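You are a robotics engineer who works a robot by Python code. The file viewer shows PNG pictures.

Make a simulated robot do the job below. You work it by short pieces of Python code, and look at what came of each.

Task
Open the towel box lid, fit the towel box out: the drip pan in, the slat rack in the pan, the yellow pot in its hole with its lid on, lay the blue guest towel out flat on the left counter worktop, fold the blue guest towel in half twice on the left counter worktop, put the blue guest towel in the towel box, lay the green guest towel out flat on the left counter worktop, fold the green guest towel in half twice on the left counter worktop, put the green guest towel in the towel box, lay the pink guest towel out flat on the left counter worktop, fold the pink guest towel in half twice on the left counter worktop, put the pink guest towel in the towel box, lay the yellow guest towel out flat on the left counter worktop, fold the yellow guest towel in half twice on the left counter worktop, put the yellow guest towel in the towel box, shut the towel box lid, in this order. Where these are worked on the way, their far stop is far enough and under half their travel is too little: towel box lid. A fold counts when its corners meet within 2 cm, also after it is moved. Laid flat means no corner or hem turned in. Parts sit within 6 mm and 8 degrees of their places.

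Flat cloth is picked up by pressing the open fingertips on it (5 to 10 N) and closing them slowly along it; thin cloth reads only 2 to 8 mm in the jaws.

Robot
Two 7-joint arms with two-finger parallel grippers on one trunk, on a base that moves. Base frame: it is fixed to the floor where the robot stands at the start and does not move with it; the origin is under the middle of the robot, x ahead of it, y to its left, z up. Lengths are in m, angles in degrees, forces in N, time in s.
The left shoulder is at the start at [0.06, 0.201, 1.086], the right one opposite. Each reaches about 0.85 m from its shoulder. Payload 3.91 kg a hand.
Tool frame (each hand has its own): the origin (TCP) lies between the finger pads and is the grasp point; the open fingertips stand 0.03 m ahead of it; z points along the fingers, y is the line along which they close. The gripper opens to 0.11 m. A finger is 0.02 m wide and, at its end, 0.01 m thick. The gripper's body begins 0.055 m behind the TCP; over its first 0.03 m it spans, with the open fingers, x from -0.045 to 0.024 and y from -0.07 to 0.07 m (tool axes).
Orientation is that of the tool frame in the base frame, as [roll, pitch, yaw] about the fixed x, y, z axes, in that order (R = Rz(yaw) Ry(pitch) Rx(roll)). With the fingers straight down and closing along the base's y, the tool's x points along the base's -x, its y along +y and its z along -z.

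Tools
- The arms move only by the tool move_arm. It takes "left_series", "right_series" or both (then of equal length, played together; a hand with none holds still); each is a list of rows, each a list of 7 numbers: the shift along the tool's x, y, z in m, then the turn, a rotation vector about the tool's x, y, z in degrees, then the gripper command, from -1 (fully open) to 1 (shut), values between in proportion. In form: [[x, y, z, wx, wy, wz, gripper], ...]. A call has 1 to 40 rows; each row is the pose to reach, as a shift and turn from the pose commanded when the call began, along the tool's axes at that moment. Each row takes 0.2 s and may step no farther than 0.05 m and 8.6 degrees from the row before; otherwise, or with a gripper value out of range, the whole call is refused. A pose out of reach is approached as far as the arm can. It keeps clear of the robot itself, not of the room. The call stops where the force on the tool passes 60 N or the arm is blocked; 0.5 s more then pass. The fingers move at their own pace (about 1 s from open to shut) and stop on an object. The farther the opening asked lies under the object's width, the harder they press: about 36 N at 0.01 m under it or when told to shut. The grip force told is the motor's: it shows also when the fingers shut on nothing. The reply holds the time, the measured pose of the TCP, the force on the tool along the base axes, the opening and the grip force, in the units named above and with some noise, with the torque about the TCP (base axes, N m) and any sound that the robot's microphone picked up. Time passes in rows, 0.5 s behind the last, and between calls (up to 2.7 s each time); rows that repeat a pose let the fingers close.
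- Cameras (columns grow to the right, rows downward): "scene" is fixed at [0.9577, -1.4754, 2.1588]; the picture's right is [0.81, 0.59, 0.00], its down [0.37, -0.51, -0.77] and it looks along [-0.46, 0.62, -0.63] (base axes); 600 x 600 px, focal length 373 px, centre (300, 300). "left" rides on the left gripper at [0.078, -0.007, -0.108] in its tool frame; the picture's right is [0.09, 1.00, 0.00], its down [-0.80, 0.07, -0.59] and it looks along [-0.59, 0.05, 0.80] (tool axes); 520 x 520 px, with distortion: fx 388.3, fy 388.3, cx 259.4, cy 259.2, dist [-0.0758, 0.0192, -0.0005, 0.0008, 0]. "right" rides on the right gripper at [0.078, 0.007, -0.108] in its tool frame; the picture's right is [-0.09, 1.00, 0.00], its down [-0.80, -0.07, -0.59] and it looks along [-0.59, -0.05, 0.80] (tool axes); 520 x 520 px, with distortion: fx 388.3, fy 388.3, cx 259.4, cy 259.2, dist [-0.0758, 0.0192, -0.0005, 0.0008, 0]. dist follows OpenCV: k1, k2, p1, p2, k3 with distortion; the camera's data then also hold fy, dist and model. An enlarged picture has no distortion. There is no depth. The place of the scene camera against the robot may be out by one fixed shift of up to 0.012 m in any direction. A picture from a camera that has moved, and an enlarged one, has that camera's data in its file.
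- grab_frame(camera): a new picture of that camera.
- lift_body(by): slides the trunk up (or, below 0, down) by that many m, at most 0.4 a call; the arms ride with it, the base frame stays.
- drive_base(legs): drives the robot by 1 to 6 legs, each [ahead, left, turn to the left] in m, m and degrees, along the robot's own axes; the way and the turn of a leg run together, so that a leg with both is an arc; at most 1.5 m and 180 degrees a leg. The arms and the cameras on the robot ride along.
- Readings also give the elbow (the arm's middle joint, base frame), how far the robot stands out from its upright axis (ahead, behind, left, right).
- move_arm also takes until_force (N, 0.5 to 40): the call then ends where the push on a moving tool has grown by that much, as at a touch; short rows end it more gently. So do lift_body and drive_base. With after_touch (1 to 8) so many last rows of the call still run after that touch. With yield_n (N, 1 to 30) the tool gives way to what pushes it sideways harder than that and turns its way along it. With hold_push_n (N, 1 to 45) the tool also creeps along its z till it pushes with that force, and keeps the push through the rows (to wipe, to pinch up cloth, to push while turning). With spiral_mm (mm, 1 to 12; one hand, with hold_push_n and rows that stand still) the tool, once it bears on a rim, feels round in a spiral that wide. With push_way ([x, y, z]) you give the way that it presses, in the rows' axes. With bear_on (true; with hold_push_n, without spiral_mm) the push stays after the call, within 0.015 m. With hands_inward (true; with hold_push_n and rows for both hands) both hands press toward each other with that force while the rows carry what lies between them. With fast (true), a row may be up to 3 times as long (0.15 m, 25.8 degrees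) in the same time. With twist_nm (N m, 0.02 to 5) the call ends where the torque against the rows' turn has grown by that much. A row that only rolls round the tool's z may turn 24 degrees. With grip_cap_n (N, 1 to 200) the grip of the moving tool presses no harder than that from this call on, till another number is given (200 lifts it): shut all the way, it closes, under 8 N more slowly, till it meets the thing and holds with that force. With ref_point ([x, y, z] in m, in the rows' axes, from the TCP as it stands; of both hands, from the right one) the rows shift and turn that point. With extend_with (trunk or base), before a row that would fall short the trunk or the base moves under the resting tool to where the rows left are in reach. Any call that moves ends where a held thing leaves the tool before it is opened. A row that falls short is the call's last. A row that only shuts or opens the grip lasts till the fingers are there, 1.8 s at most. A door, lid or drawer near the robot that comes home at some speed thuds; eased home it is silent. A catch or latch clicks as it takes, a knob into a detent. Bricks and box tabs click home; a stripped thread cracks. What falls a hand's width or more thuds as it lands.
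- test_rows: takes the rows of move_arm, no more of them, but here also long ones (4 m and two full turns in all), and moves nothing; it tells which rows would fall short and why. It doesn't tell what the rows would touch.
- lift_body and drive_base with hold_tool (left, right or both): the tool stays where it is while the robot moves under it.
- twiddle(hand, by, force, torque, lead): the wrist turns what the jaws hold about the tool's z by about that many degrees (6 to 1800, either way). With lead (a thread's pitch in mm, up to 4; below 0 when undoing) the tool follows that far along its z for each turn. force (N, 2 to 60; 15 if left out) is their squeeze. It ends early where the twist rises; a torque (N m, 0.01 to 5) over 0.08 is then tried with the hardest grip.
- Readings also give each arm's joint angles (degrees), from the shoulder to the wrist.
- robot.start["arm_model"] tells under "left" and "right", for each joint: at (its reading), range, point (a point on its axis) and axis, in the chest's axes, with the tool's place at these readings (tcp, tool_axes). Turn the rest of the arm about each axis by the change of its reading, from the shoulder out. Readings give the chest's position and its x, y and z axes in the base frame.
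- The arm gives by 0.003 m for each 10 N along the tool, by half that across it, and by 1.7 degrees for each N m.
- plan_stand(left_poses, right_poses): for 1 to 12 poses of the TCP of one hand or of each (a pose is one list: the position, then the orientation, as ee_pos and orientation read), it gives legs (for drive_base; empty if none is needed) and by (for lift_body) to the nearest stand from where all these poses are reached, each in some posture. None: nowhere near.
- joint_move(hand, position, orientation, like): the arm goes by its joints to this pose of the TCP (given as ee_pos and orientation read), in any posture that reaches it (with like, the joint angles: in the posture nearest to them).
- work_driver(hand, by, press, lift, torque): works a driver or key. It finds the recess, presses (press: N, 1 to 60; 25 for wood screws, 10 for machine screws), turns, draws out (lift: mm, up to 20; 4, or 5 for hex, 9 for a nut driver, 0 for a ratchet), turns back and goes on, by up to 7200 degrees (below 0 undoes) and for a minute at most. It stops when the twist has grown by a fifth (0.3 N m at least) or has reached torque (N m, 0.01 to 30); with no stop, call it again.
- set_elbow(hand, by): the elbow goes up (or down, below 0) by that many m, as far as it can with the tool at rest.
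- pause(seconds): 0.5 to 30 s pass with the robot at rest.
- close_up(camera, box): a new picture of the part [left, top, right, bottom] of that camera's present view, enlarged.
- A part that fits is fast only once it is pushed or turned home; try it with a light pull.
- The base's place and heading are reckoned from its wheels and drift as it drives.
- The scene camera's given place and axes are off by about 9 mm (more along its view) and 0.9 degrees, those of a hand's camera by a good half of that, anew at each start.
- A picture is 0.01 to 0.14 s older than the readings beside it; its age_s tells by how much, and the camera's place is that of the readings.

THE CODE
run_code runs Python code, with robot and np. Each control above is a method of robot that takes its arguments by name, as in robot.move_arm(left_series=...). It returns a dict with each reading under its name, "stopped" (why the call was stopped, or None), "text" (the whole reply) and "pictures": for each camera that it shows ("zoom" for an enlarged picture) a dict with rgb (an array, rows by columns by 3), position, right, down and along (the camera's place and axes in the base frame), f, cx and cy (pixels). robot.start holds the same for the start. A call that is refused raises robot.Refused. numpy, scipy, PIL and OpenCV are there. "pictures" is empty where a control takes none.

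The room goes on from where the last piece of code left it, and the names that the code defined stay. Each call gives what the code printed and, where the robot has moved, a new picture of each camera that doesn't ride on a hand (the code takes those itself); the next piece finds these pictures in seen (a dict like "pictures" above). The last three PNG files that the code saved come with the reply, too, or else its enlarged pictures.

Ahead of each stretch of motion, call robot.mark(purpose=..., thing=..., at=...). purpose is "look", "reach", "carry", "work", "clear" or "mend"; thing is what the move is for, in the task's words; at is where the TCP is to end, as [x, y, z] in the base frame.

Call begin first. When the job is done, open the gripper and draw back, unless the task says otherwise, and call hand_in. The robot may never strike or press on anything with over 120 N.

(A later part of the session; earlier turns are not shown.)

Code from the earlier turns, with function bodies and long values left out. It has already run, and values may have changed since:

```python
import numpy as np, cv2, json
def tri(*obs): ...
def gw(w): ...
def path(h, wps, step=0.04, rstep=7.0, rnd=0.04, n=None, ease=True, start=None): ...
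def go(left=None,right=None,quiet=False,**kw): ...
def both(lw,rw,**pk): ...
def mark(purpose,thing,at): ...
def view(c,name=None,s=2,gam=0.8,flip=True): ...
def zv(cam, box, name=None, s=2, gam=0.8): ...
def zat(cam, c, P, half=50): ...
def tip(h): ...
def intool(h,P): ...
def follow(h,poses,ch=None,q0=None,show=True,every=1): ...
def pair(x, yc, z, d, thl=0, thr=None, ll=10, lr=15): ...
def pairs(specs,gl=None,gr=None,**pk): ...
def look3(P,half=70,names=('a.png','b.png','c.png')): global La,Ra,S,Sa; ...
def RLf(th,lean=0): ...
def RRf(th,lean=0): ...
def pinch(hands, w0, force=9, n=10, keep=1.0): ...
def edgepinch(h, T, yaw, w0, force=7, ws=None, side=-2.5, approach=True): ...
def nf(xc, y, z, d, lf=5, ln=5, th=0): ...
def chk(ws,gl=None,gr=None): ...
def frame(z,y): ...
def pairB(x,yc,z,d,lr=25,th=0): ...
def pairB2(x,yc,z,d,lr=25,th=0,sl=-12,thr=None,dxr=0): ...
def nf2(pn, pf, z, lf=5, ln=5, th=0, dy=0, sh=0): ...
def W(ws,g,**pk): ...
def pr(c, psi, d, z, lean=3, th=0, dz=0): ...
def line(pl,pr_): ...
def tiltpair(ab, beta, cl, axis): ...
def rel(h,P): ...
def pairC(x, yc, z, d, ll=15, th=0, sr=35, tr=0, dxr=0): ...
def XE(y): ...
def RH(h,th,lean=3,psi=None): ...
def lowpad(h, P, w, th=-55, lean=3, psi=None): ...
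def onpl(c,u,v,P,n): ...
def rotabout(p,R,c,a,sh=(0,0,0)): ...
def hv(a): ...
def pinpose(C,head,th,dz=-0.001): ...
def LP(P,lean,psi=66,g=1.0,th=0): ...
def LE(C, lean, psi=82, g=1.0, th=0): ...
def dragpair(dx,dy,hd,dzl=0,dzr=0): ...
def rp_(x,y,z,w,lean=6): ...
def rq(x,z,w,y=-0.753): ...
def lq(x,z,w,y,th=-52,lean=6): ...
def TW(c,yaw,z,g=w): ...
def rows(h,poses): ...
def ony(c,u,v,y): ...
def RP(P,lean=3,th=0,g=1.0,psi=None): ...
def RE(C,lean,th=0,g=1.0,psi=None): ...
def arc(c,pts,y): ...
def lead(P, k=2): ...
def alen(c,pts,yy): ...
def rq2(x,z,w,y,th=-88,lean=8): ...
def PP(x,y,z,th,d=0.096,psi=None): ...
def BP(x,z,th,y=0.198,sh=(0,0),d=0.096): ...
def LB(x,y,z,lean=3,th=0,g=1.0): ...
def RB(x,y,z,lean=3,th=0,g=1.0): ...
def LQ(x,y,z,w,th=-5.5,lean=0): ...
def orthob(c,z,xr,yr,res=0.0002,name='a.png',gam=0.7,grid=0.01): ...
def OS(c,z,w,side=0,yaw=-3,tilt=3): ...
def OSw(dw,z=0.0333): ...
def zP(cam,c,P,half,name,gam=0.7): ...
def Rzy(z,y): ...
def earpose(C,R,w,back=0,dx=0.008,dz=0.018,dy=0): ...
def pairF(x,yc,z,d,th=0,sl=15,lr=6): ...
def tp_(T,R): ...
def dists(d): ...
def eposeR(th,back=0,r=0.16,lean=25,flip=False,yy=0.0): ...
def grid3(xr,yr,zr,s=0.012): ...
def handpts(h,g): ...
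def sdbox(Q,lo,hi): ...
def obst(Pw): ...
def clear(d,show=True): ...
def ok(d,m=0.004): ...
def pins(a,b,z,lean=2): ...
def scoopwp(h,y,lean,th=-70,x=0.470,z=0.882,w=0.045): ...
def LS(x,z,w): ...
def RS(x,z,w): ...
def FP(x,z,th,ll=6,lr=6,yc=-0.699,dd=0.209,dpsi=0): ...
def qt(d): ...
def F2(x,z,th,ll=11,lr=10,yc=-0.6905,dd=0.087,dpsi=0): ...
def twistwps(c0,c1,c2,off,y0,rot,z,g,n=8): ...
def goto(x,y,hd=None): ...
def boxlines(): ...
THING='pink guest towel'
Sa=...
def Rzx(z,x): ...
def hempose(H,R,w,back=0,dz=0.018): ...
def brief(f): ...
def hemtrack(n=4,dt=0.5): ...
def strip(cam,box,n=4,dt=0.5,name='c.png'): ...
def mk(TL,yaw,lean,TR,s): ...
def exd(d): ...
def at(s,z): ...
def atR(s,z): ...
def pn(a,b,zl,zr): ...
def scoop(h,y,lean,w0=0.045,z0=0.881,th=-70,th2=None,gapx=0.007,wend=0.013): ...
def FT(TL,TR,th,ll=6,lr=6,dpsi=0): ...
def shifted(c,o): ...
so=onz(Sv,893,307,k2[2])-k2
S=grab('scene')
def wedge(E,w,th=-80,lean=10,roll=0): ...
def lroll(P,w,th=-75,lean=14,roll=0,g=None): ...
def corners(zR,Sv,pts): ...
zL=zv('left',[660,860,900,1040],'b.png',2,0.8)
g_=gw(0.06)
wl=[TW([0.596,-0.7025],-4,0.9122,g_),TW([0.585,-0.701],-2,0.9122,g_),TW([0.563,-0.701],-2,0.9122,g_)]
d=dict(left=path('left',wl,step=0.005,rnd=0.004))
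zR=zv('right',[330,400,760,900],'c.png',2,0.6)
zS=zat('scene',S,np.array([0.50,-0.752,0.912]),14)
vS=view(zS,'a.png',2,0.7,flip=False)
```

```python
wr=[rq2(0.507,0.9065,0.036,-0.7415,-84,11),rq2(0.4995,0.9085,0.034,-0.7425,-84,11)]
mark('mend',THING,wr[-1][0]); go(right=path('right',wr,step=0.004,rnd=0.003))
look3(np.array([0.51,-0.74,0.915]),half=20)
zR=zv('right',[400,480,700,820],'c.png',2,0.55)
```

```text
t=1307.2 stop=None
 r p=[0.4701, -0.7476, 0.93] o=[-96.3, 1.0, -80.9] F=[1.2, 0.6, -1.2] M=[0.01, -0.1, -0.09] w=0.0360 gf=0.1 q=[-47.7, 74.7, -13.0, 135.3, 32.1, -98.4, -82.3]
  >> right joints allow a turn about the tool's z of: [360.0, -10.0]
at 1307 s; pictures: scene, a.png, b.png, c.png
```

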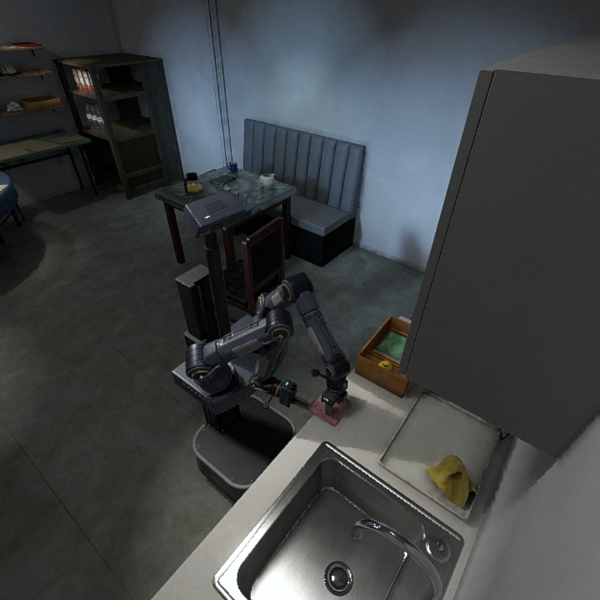

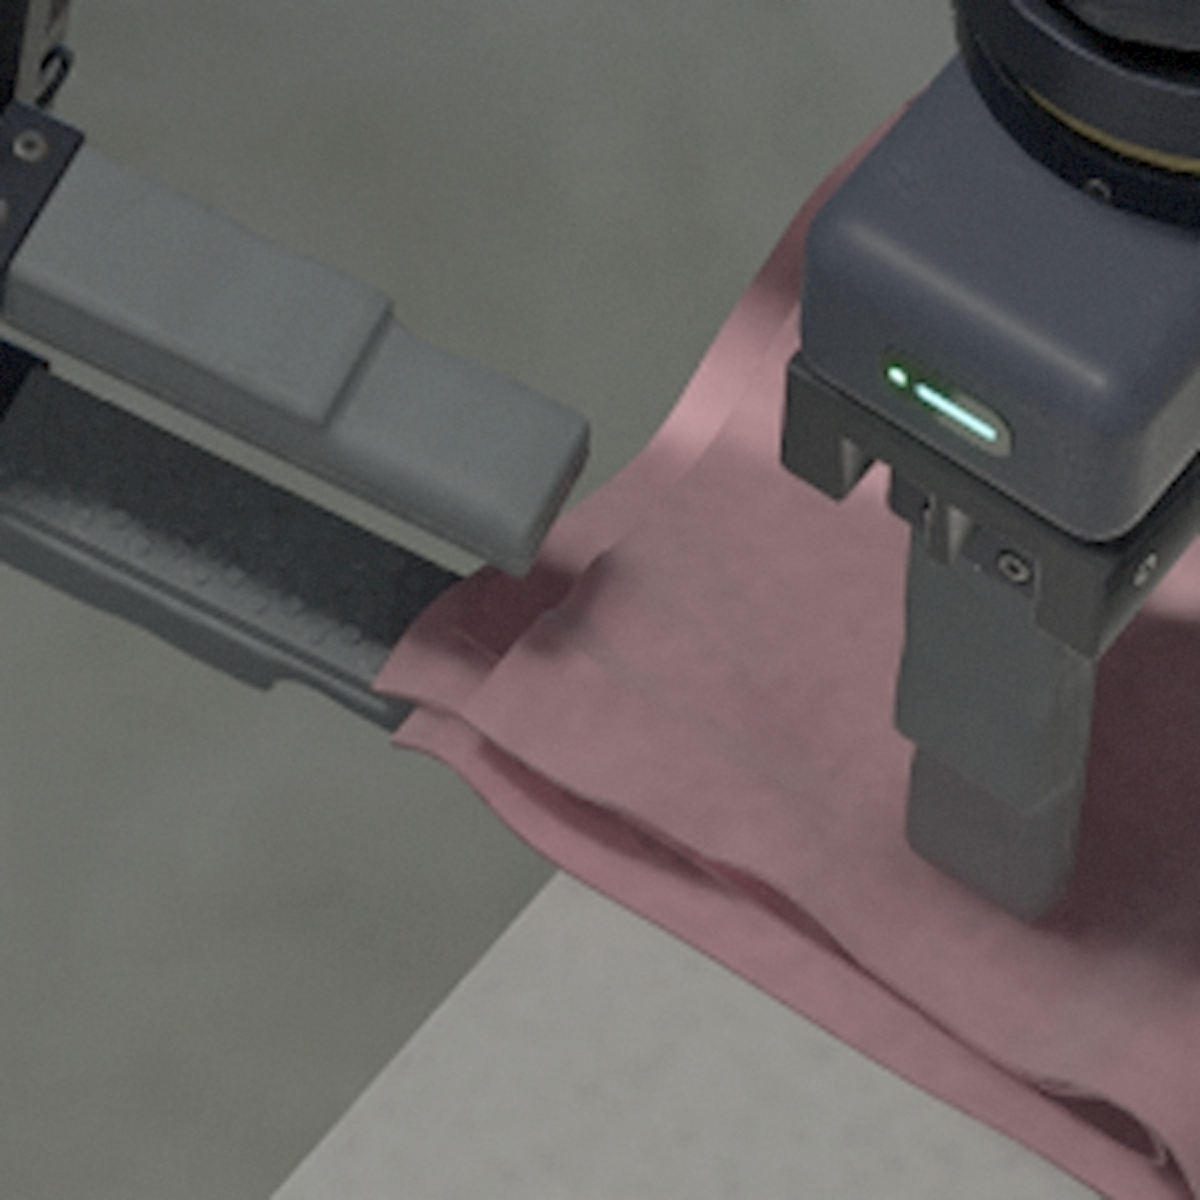

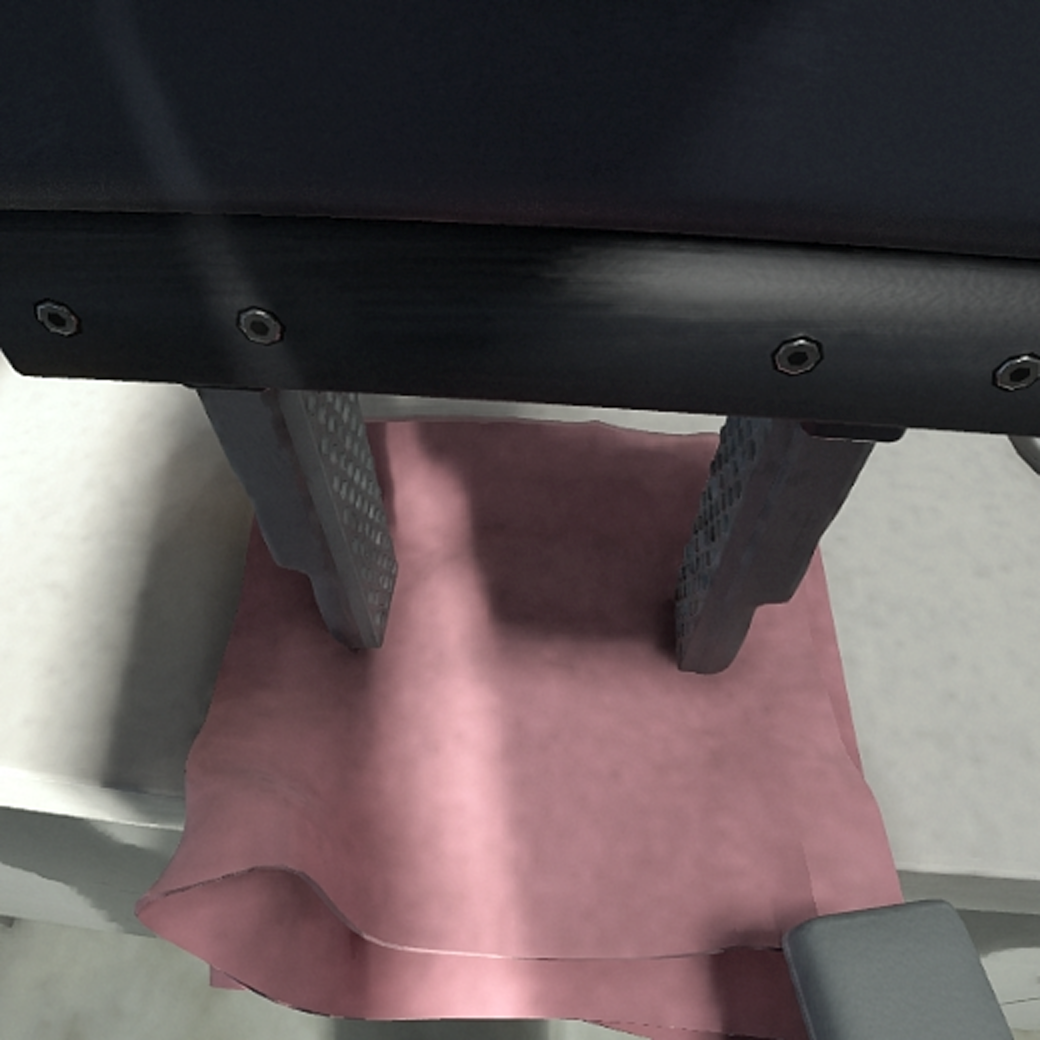

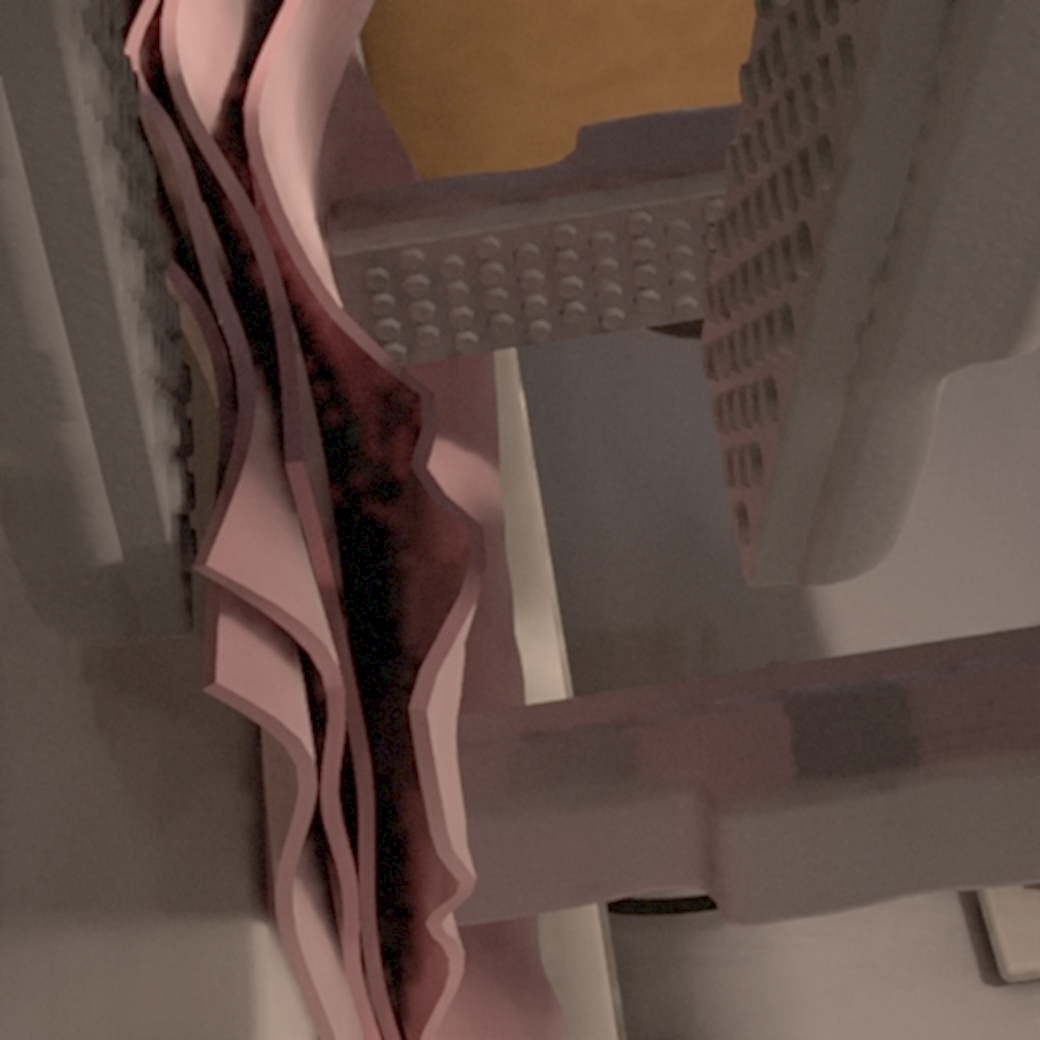

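```python
wr=[rq2(0.4985,0.892,0.048,-0.7425,-84,11),rq2(0.508,0.889,0.05,-0.7415,-84,11),rq2(0.517,0.890,0.05,-0.741,-84,11)]
d=dict(right=lead(path('right',wr,step=0.006,rnd=0.004),1))
if ok(d,0.001):
    mark('reach',THING,wr[-1][0]); go(**d)
look3(np.array([0.51,-0.74,0.915]),half=20)
zR=zv('right',[380,440,720,820],'c.png',2,0.55)
```

```text
clearance mm: r fingers-counter 2 (row 6)
right hand would fall short: row 2, 3 (row 2: the arm would meet the robot's body; short by 0.005 m and 0.0 degrees; another posture of the arm reaches the last pose; with extend_with the robot looks for a place from which the rows are in reach)
at 1307 s; pictures: scene, a.png, b.png, c.png
```

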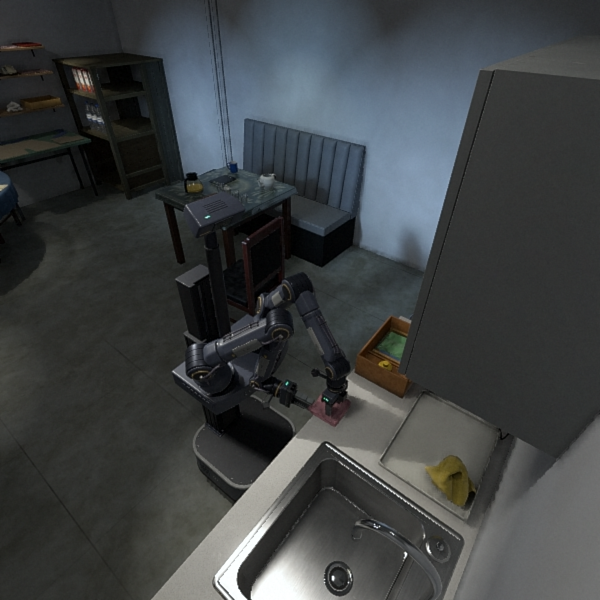

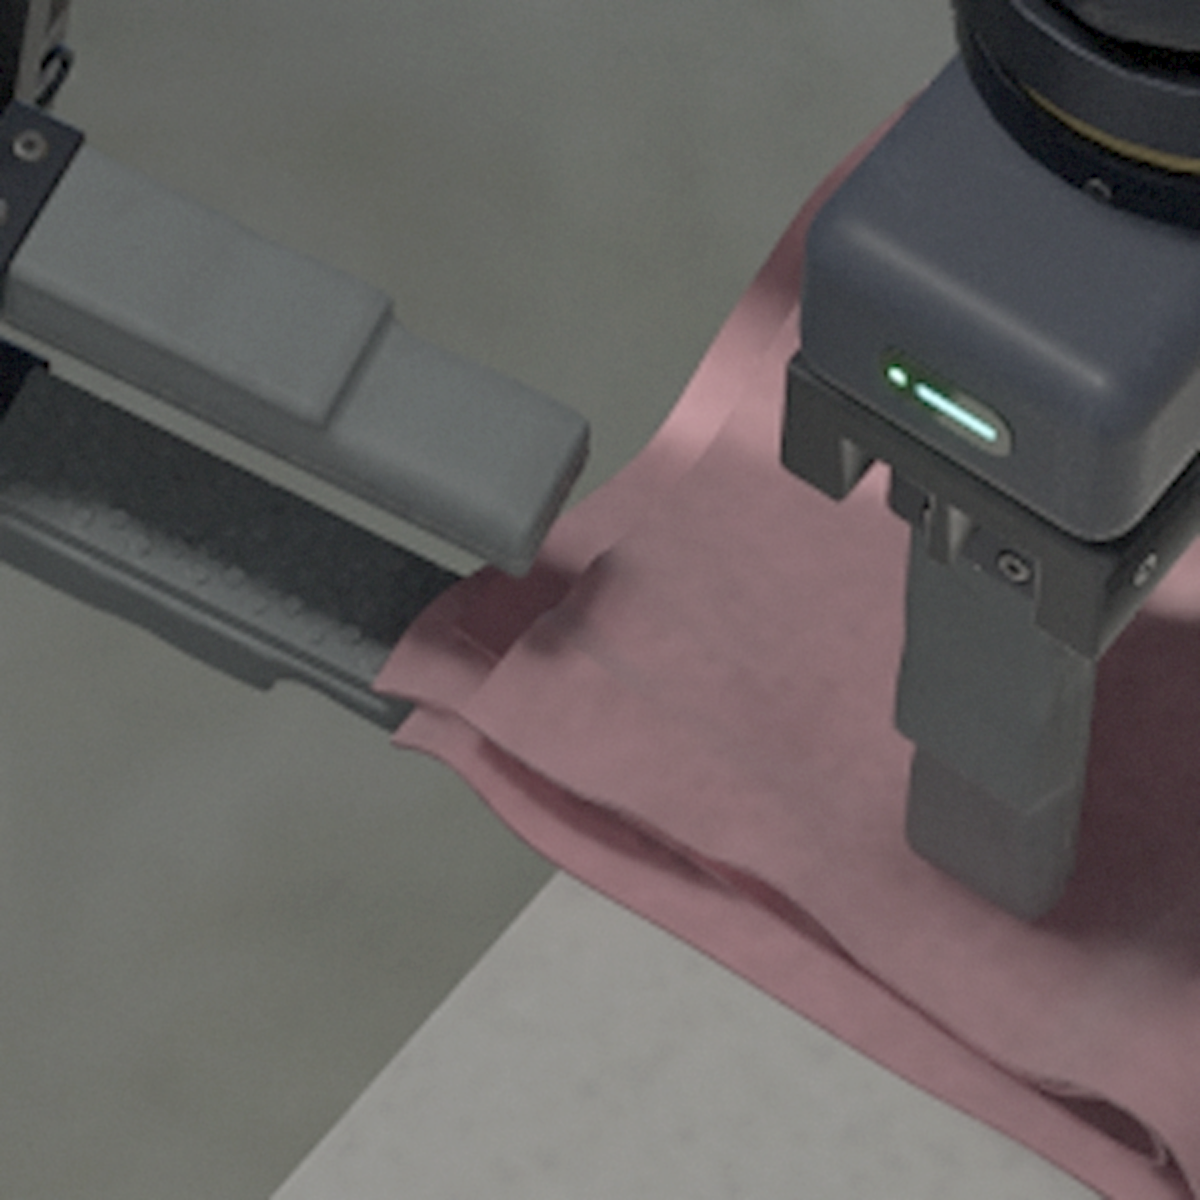

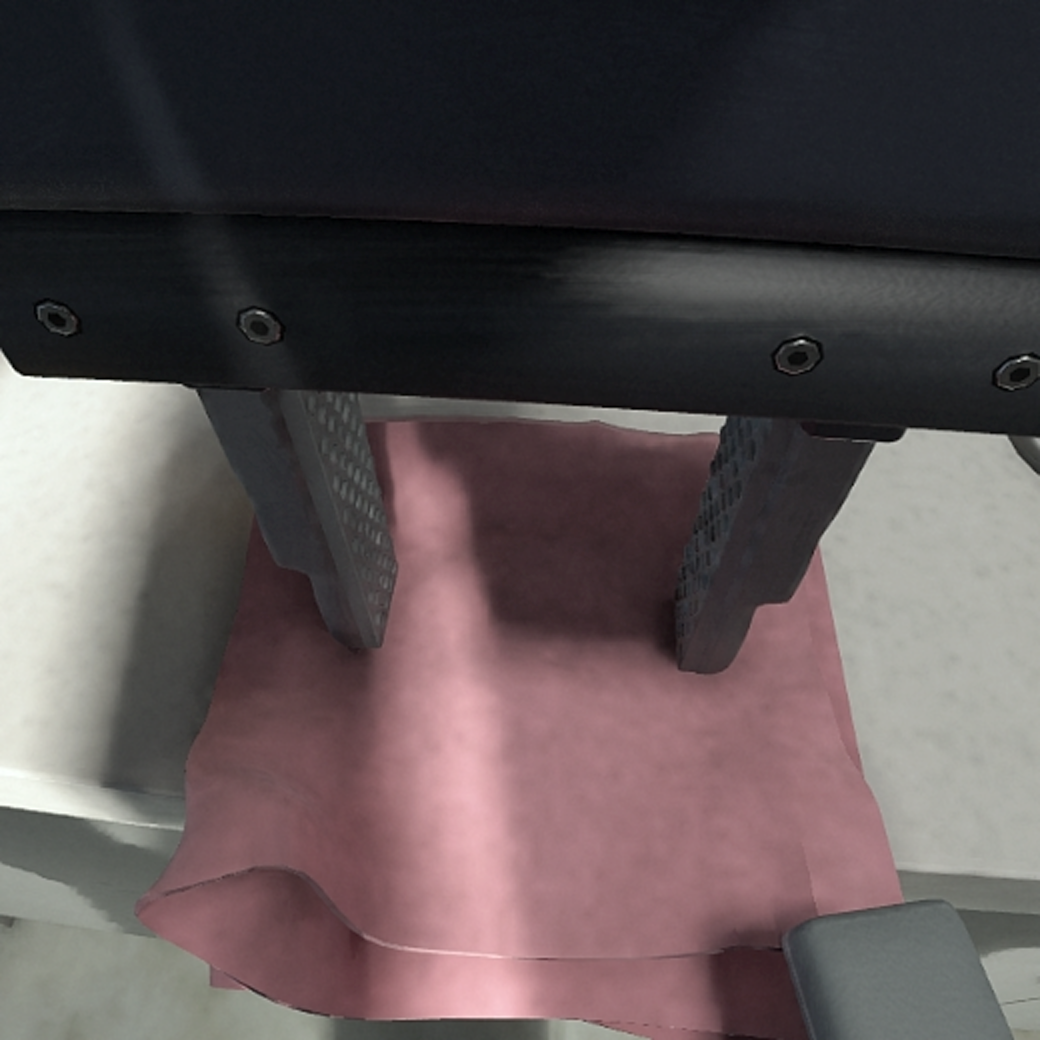

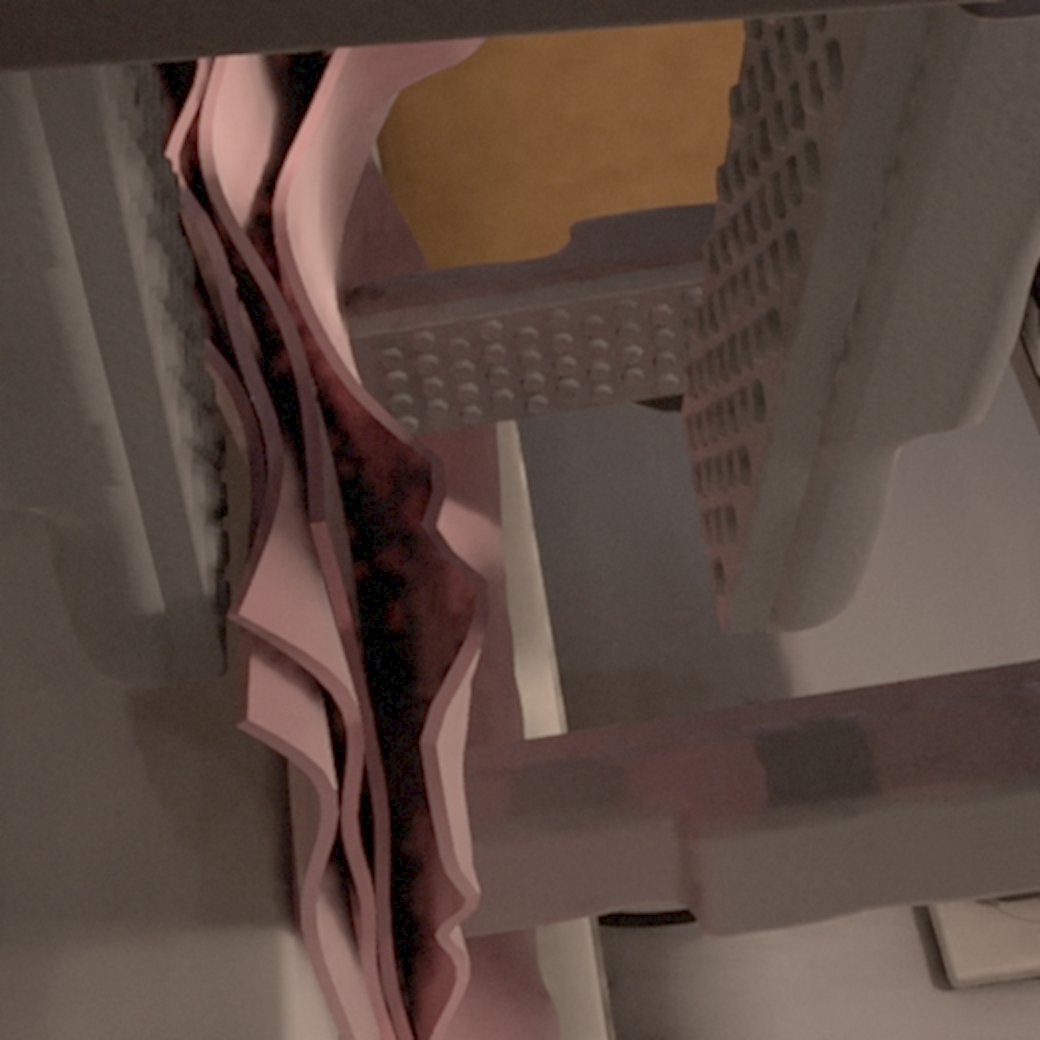

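```python
wr=[rq2(0.4995,0.893,0.048,-0.7425,-78,11),rq2(0.508,0.887,0.052,-0.7415,-78,11),rq2(0.5165,0.887,0.052,-0.741,-79,11)]
d=dict(right=lead(path('right',wr,step=0.006,rnd=0.004),1))
if ok(d,0.001):
    mark('reach',THING,wr[-1][0]); go(**d)
    look3(np.array([0.51,-0.74,0.915]),half=20)
    zR=zv('right',[380,440,720,820],'c.png',2,0.55)
```

```text
clearance mm: r fingers-counter 3 (row 5)
every row is in reach
t=1308.9 stop=None
 r p=[0.4907, -0.7468, 0.9197] o=[-101.0, 2.0, -81.1] F=[1.0, 0.7, -1.2] M=[0.0, -0.1, -0.1] w=0.0518 gf=0.2 q=[-45.8, 71.6, -14.7, 133.0, 28.1, -89.4, -84.1]
  >> right joints allow a turn about the tool's z of: [360.0, -10.0]
at 1309 s; pictures: scene, a.png, b.png, c.png
```

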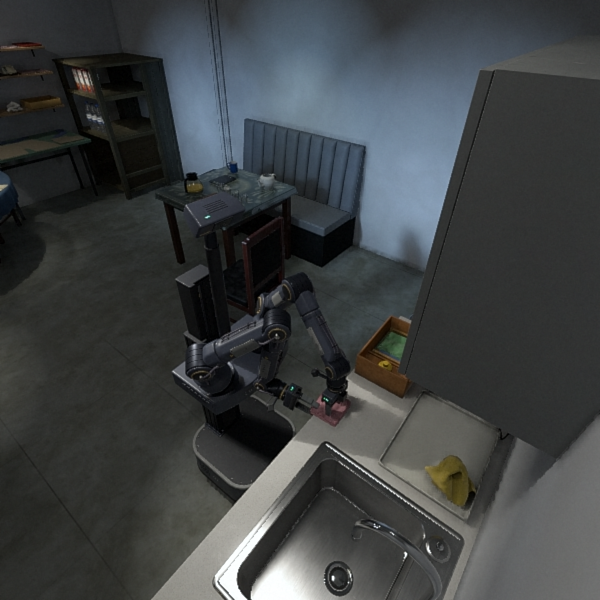

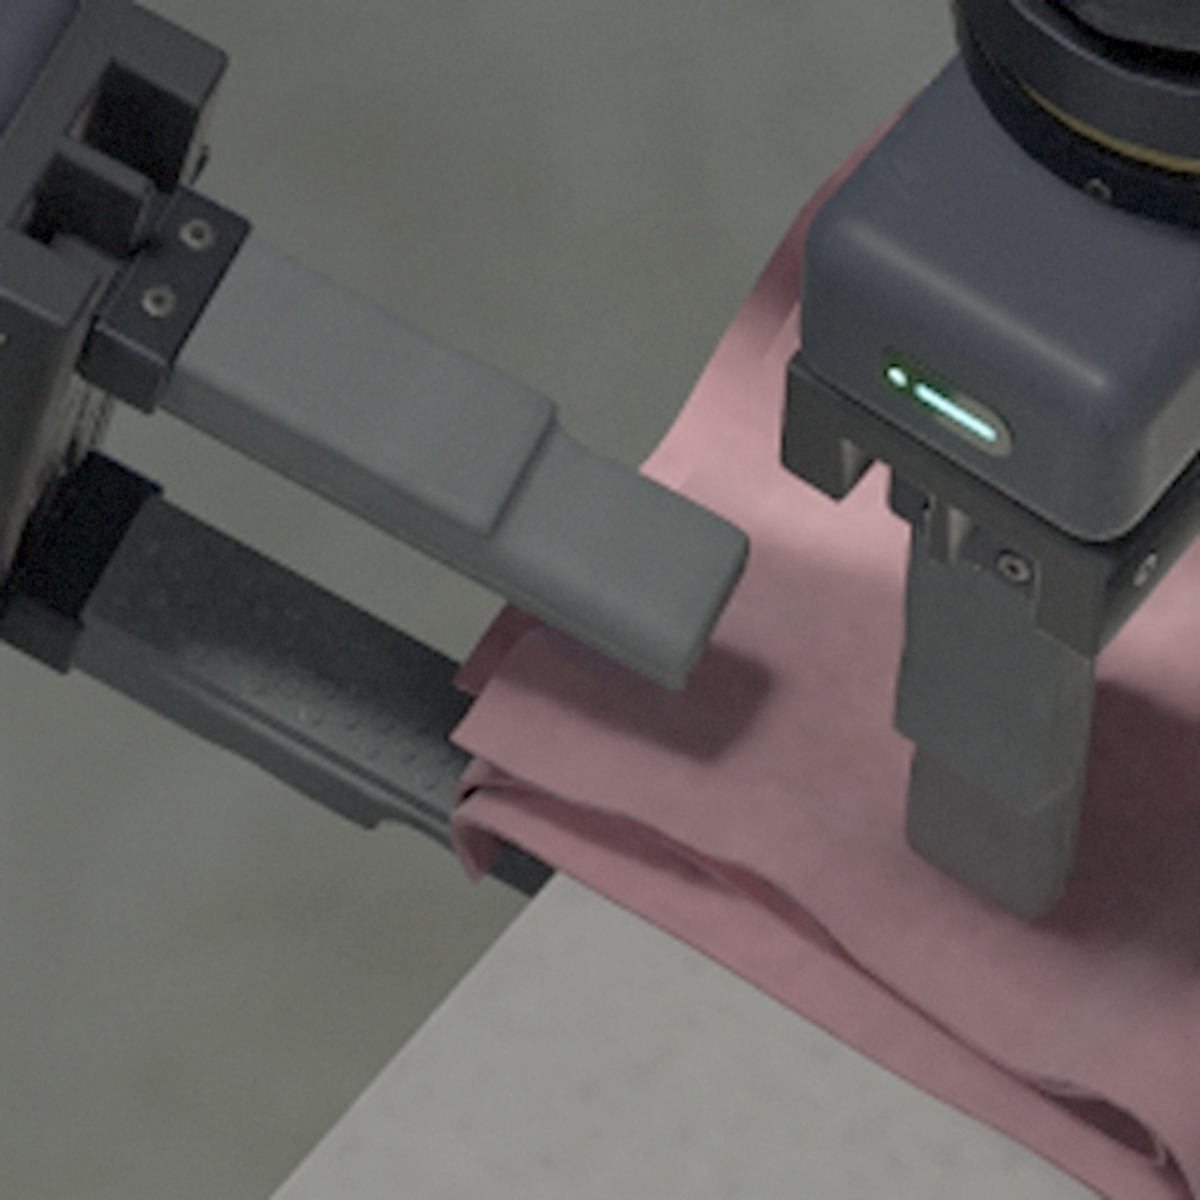

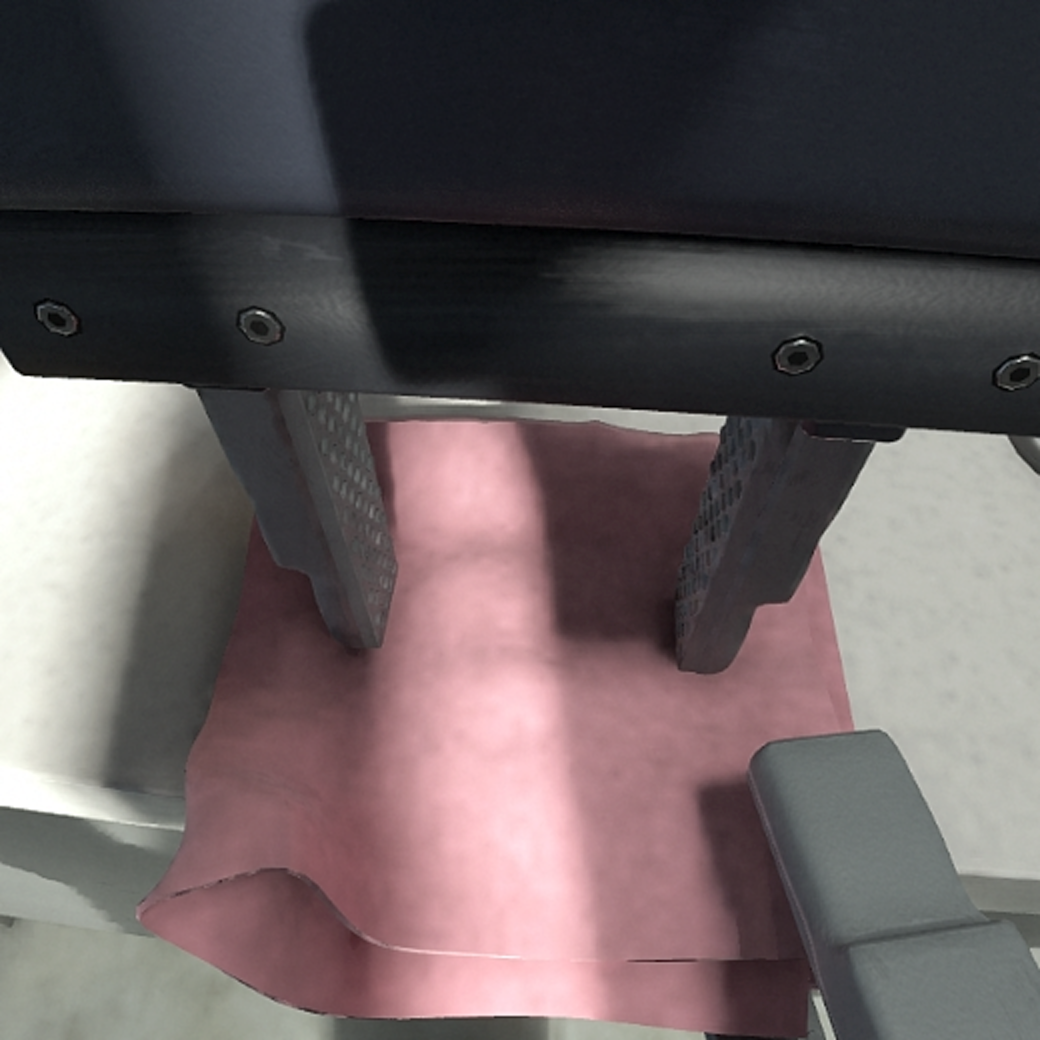

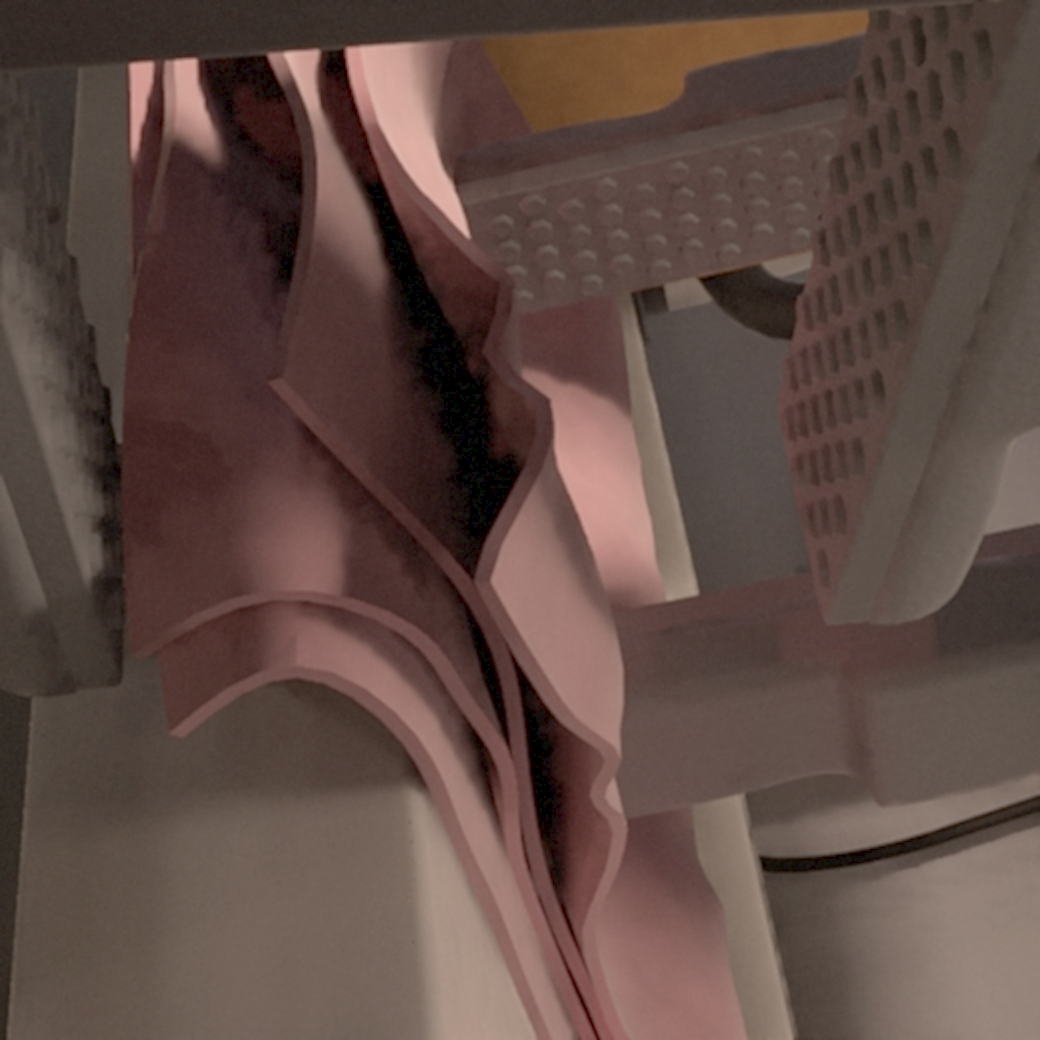

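```python
wr=[rq2(0.5125,0.880,0.060,-0.741,-75,11),rq2(0.5135,0.870,0.068,-0.741,-72,11)]
wl=[TW([0.569,-0.701],-2,0.9122,gw(0.06))]
d=both(wl,wr,step=0.005,rnd=0.004)
d['right']=lead(d['right'],1)
if ok(d,0.001):
    mark('mend',THING,wr[-1][0]); go(**d)
    look3(np.array([0.51,-0.74,0.915]),half=20)
    zR=zv('right',[300,440,720,860],'c.png',2,0.55)
```

```text
clearance mm: l fingers-counter 5 (row 0), r fingers-counter 6 (row 3), lr hand-hand 17 (row 3)
every row is in reach
t=1309.9 stop=None
 l p=[0.5693, -0.7006, 0.9439] o=[-179.7, -0.2, 177.7] F=[-1.3, -0.1, 5.4] M=[-0.12, 0.02, -0.01] w=0.0583 gf=0.1 q=[-39.0, 52.9, -27.5, 84.5, 3.9, 53.3, 17.3]
 r p=[0.4937, -0.7469, 0.9131] o=[-107.7, 3.4, -81.5] F=[0.9, 0.8, -1.1] M=[-0.02, -0.06, -0.11] w=0.0677 gf=0.0 q=[-44.7, 67.2, -14.4, 133.2, 26.2, -80.1, -85.5]
  >> left joints allow a turn about the tool's z of: [230.0, -40.0] | right joints allow a turn about the tool's z of: [360.0, -30.0]
at 1310 s; pictures: scene, a.png, b.png, c.png
```

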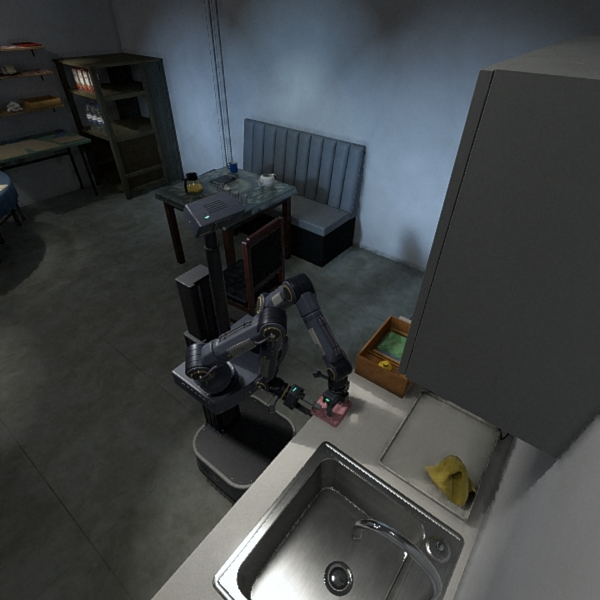

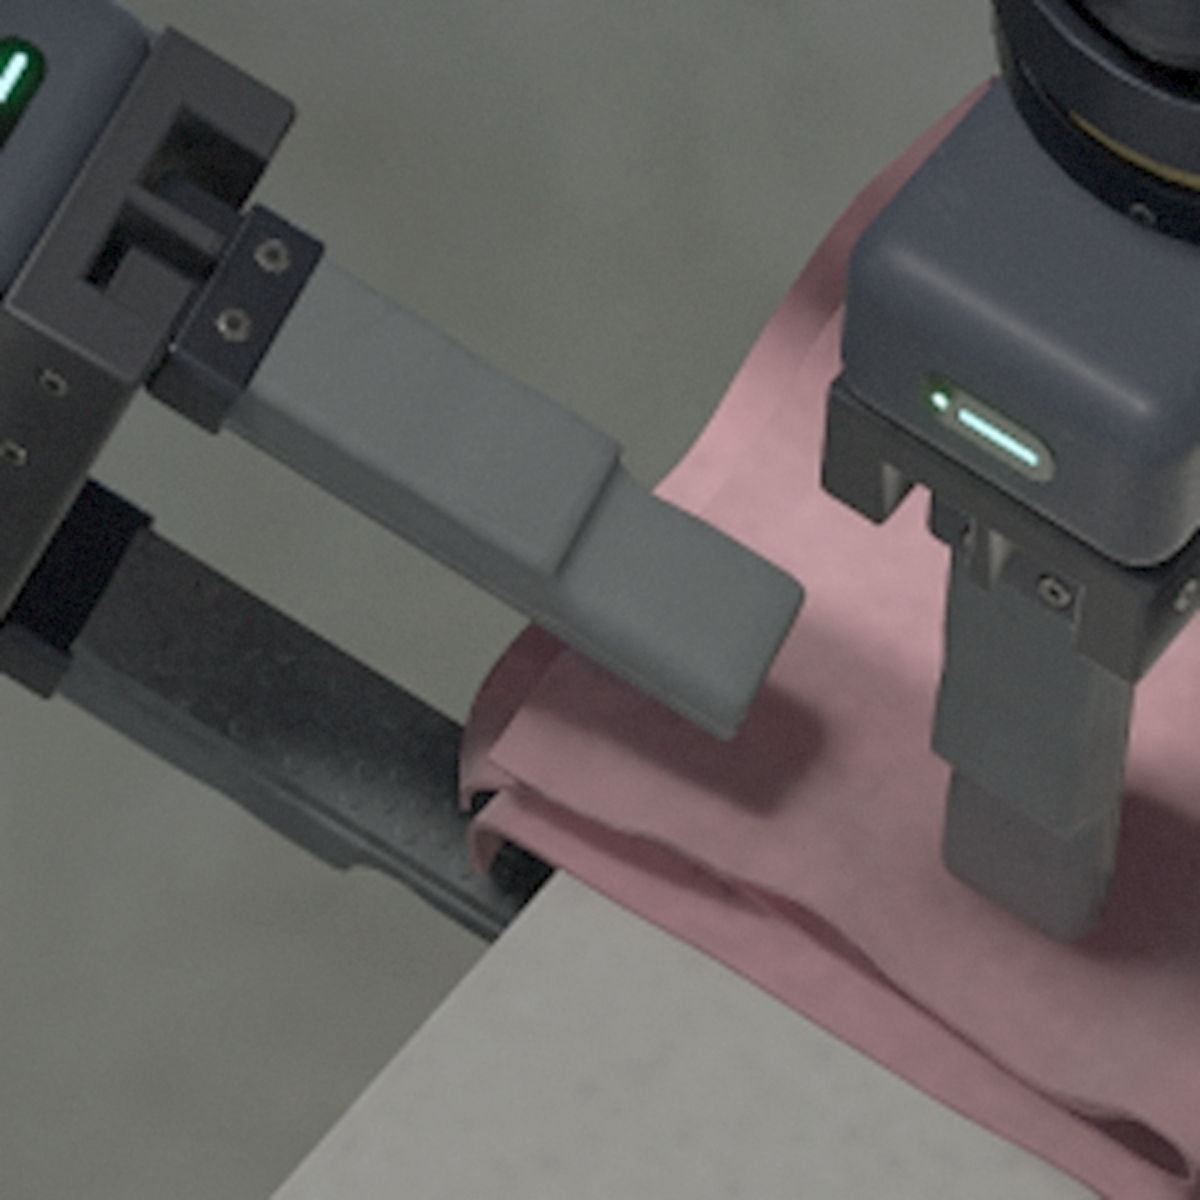

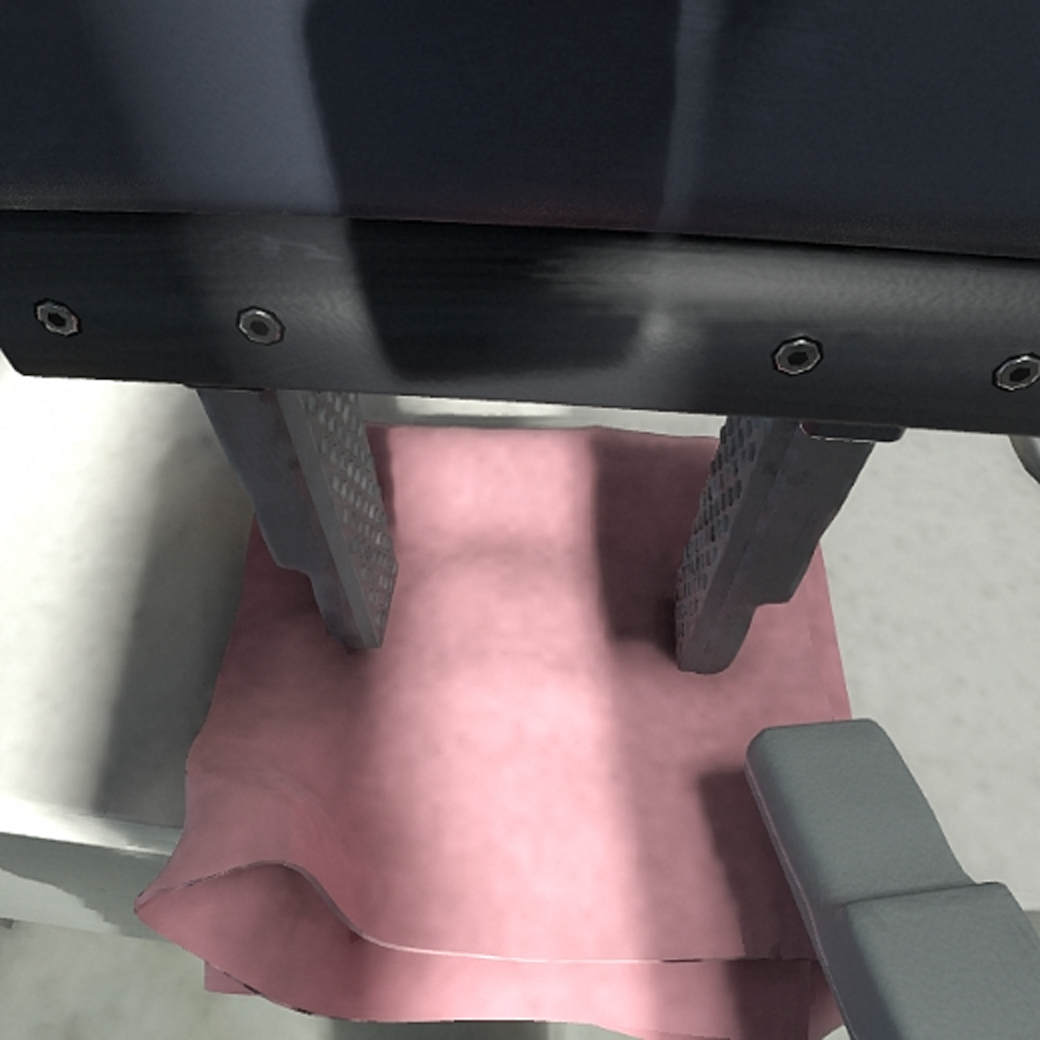

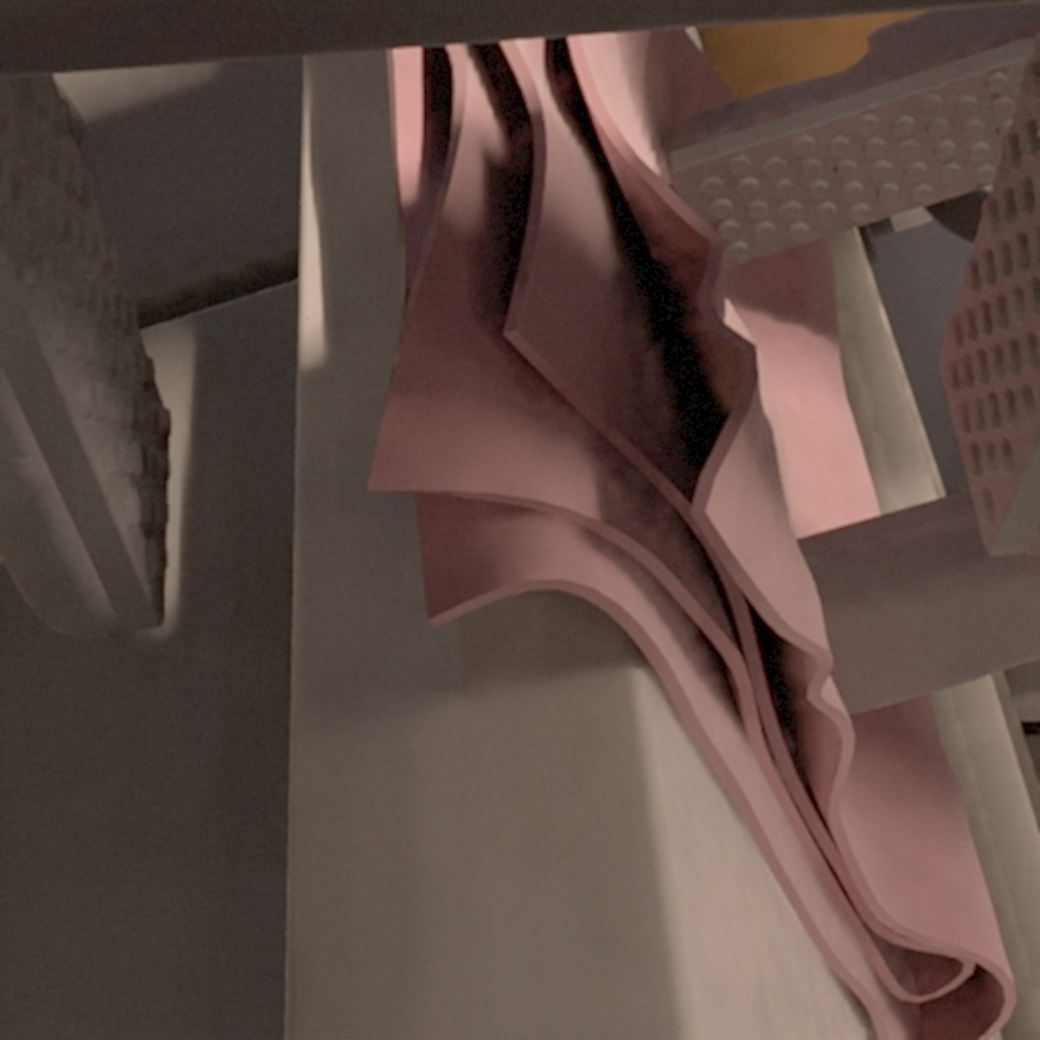

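```python
Ss=shifted(Sa,so)
print(tri((zR,432,622),(Ss,484,872)),tri((zR,370,488),(Ss,467,810)),tri((zR,698,512),(Ss,490,757)))
wr=[rq2(0.5175,0.876,0.062,-0.738,-76,8)]
wl=[TW([0.5745,-0.701],-2,0.9122,gw(0.06))]
d=both(wl,wr,step=0.003,rnd=0.004)
if ok(d,0.0005):
    mark('reach',THING,wr[-1][0]); go(**d)
    look3(np.array([0.51,-0.74,0.915]),half=20)
    zR=zv('right',[300,440,720,860],'c.png',2,0.55)
```

```text
(array([ 0.5042, -0.7658,  0.8958]), [0.0033, 0.0033]) (array([ 0.4965, -0.7589,  0.8945]), [0.0034, 0.0034]) (array([ 0.5026, -0.7638,  0.9166]), [0.0028, 0.0028])
clearance mm: l fingers-counter 5 (row 0), r fingers-counter 2 (row 3), lr hand-hand 19 (row 0)
every row is in reach
t=1311.0 stop=None
 l p=[0.5743, -0.7009, 0.944] o=[-179.7, -0.1, 177.7] F=[-1.4, 0.4, 4.5] M=[-0.08, -0.03, 0.01] w=0.0583 gf=0.2 q=[-38.5, 53.4, -27.4, 83.3, 3.9, 53.8, 17.2]
 r p=[0.4938, -0.7421, 0.9147] o=[-104.0, 2.0, -84.3] F=[1.2, 0.6, -1.1] M=[-0.02, -0.06, -0.1] w=0.0619 gf=0.1 q=[-46.3, 70.0, -12.4, 131.2, 32.9, -84.3, -86.7]
  >> left joints allow a turn about the tool's z of: [220.0, -20.0] | right joints allow a turn about the tool's z of: [360.0, -20.0]
at 1311 s; pictures: scene, a.png, b.png, c.png
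```

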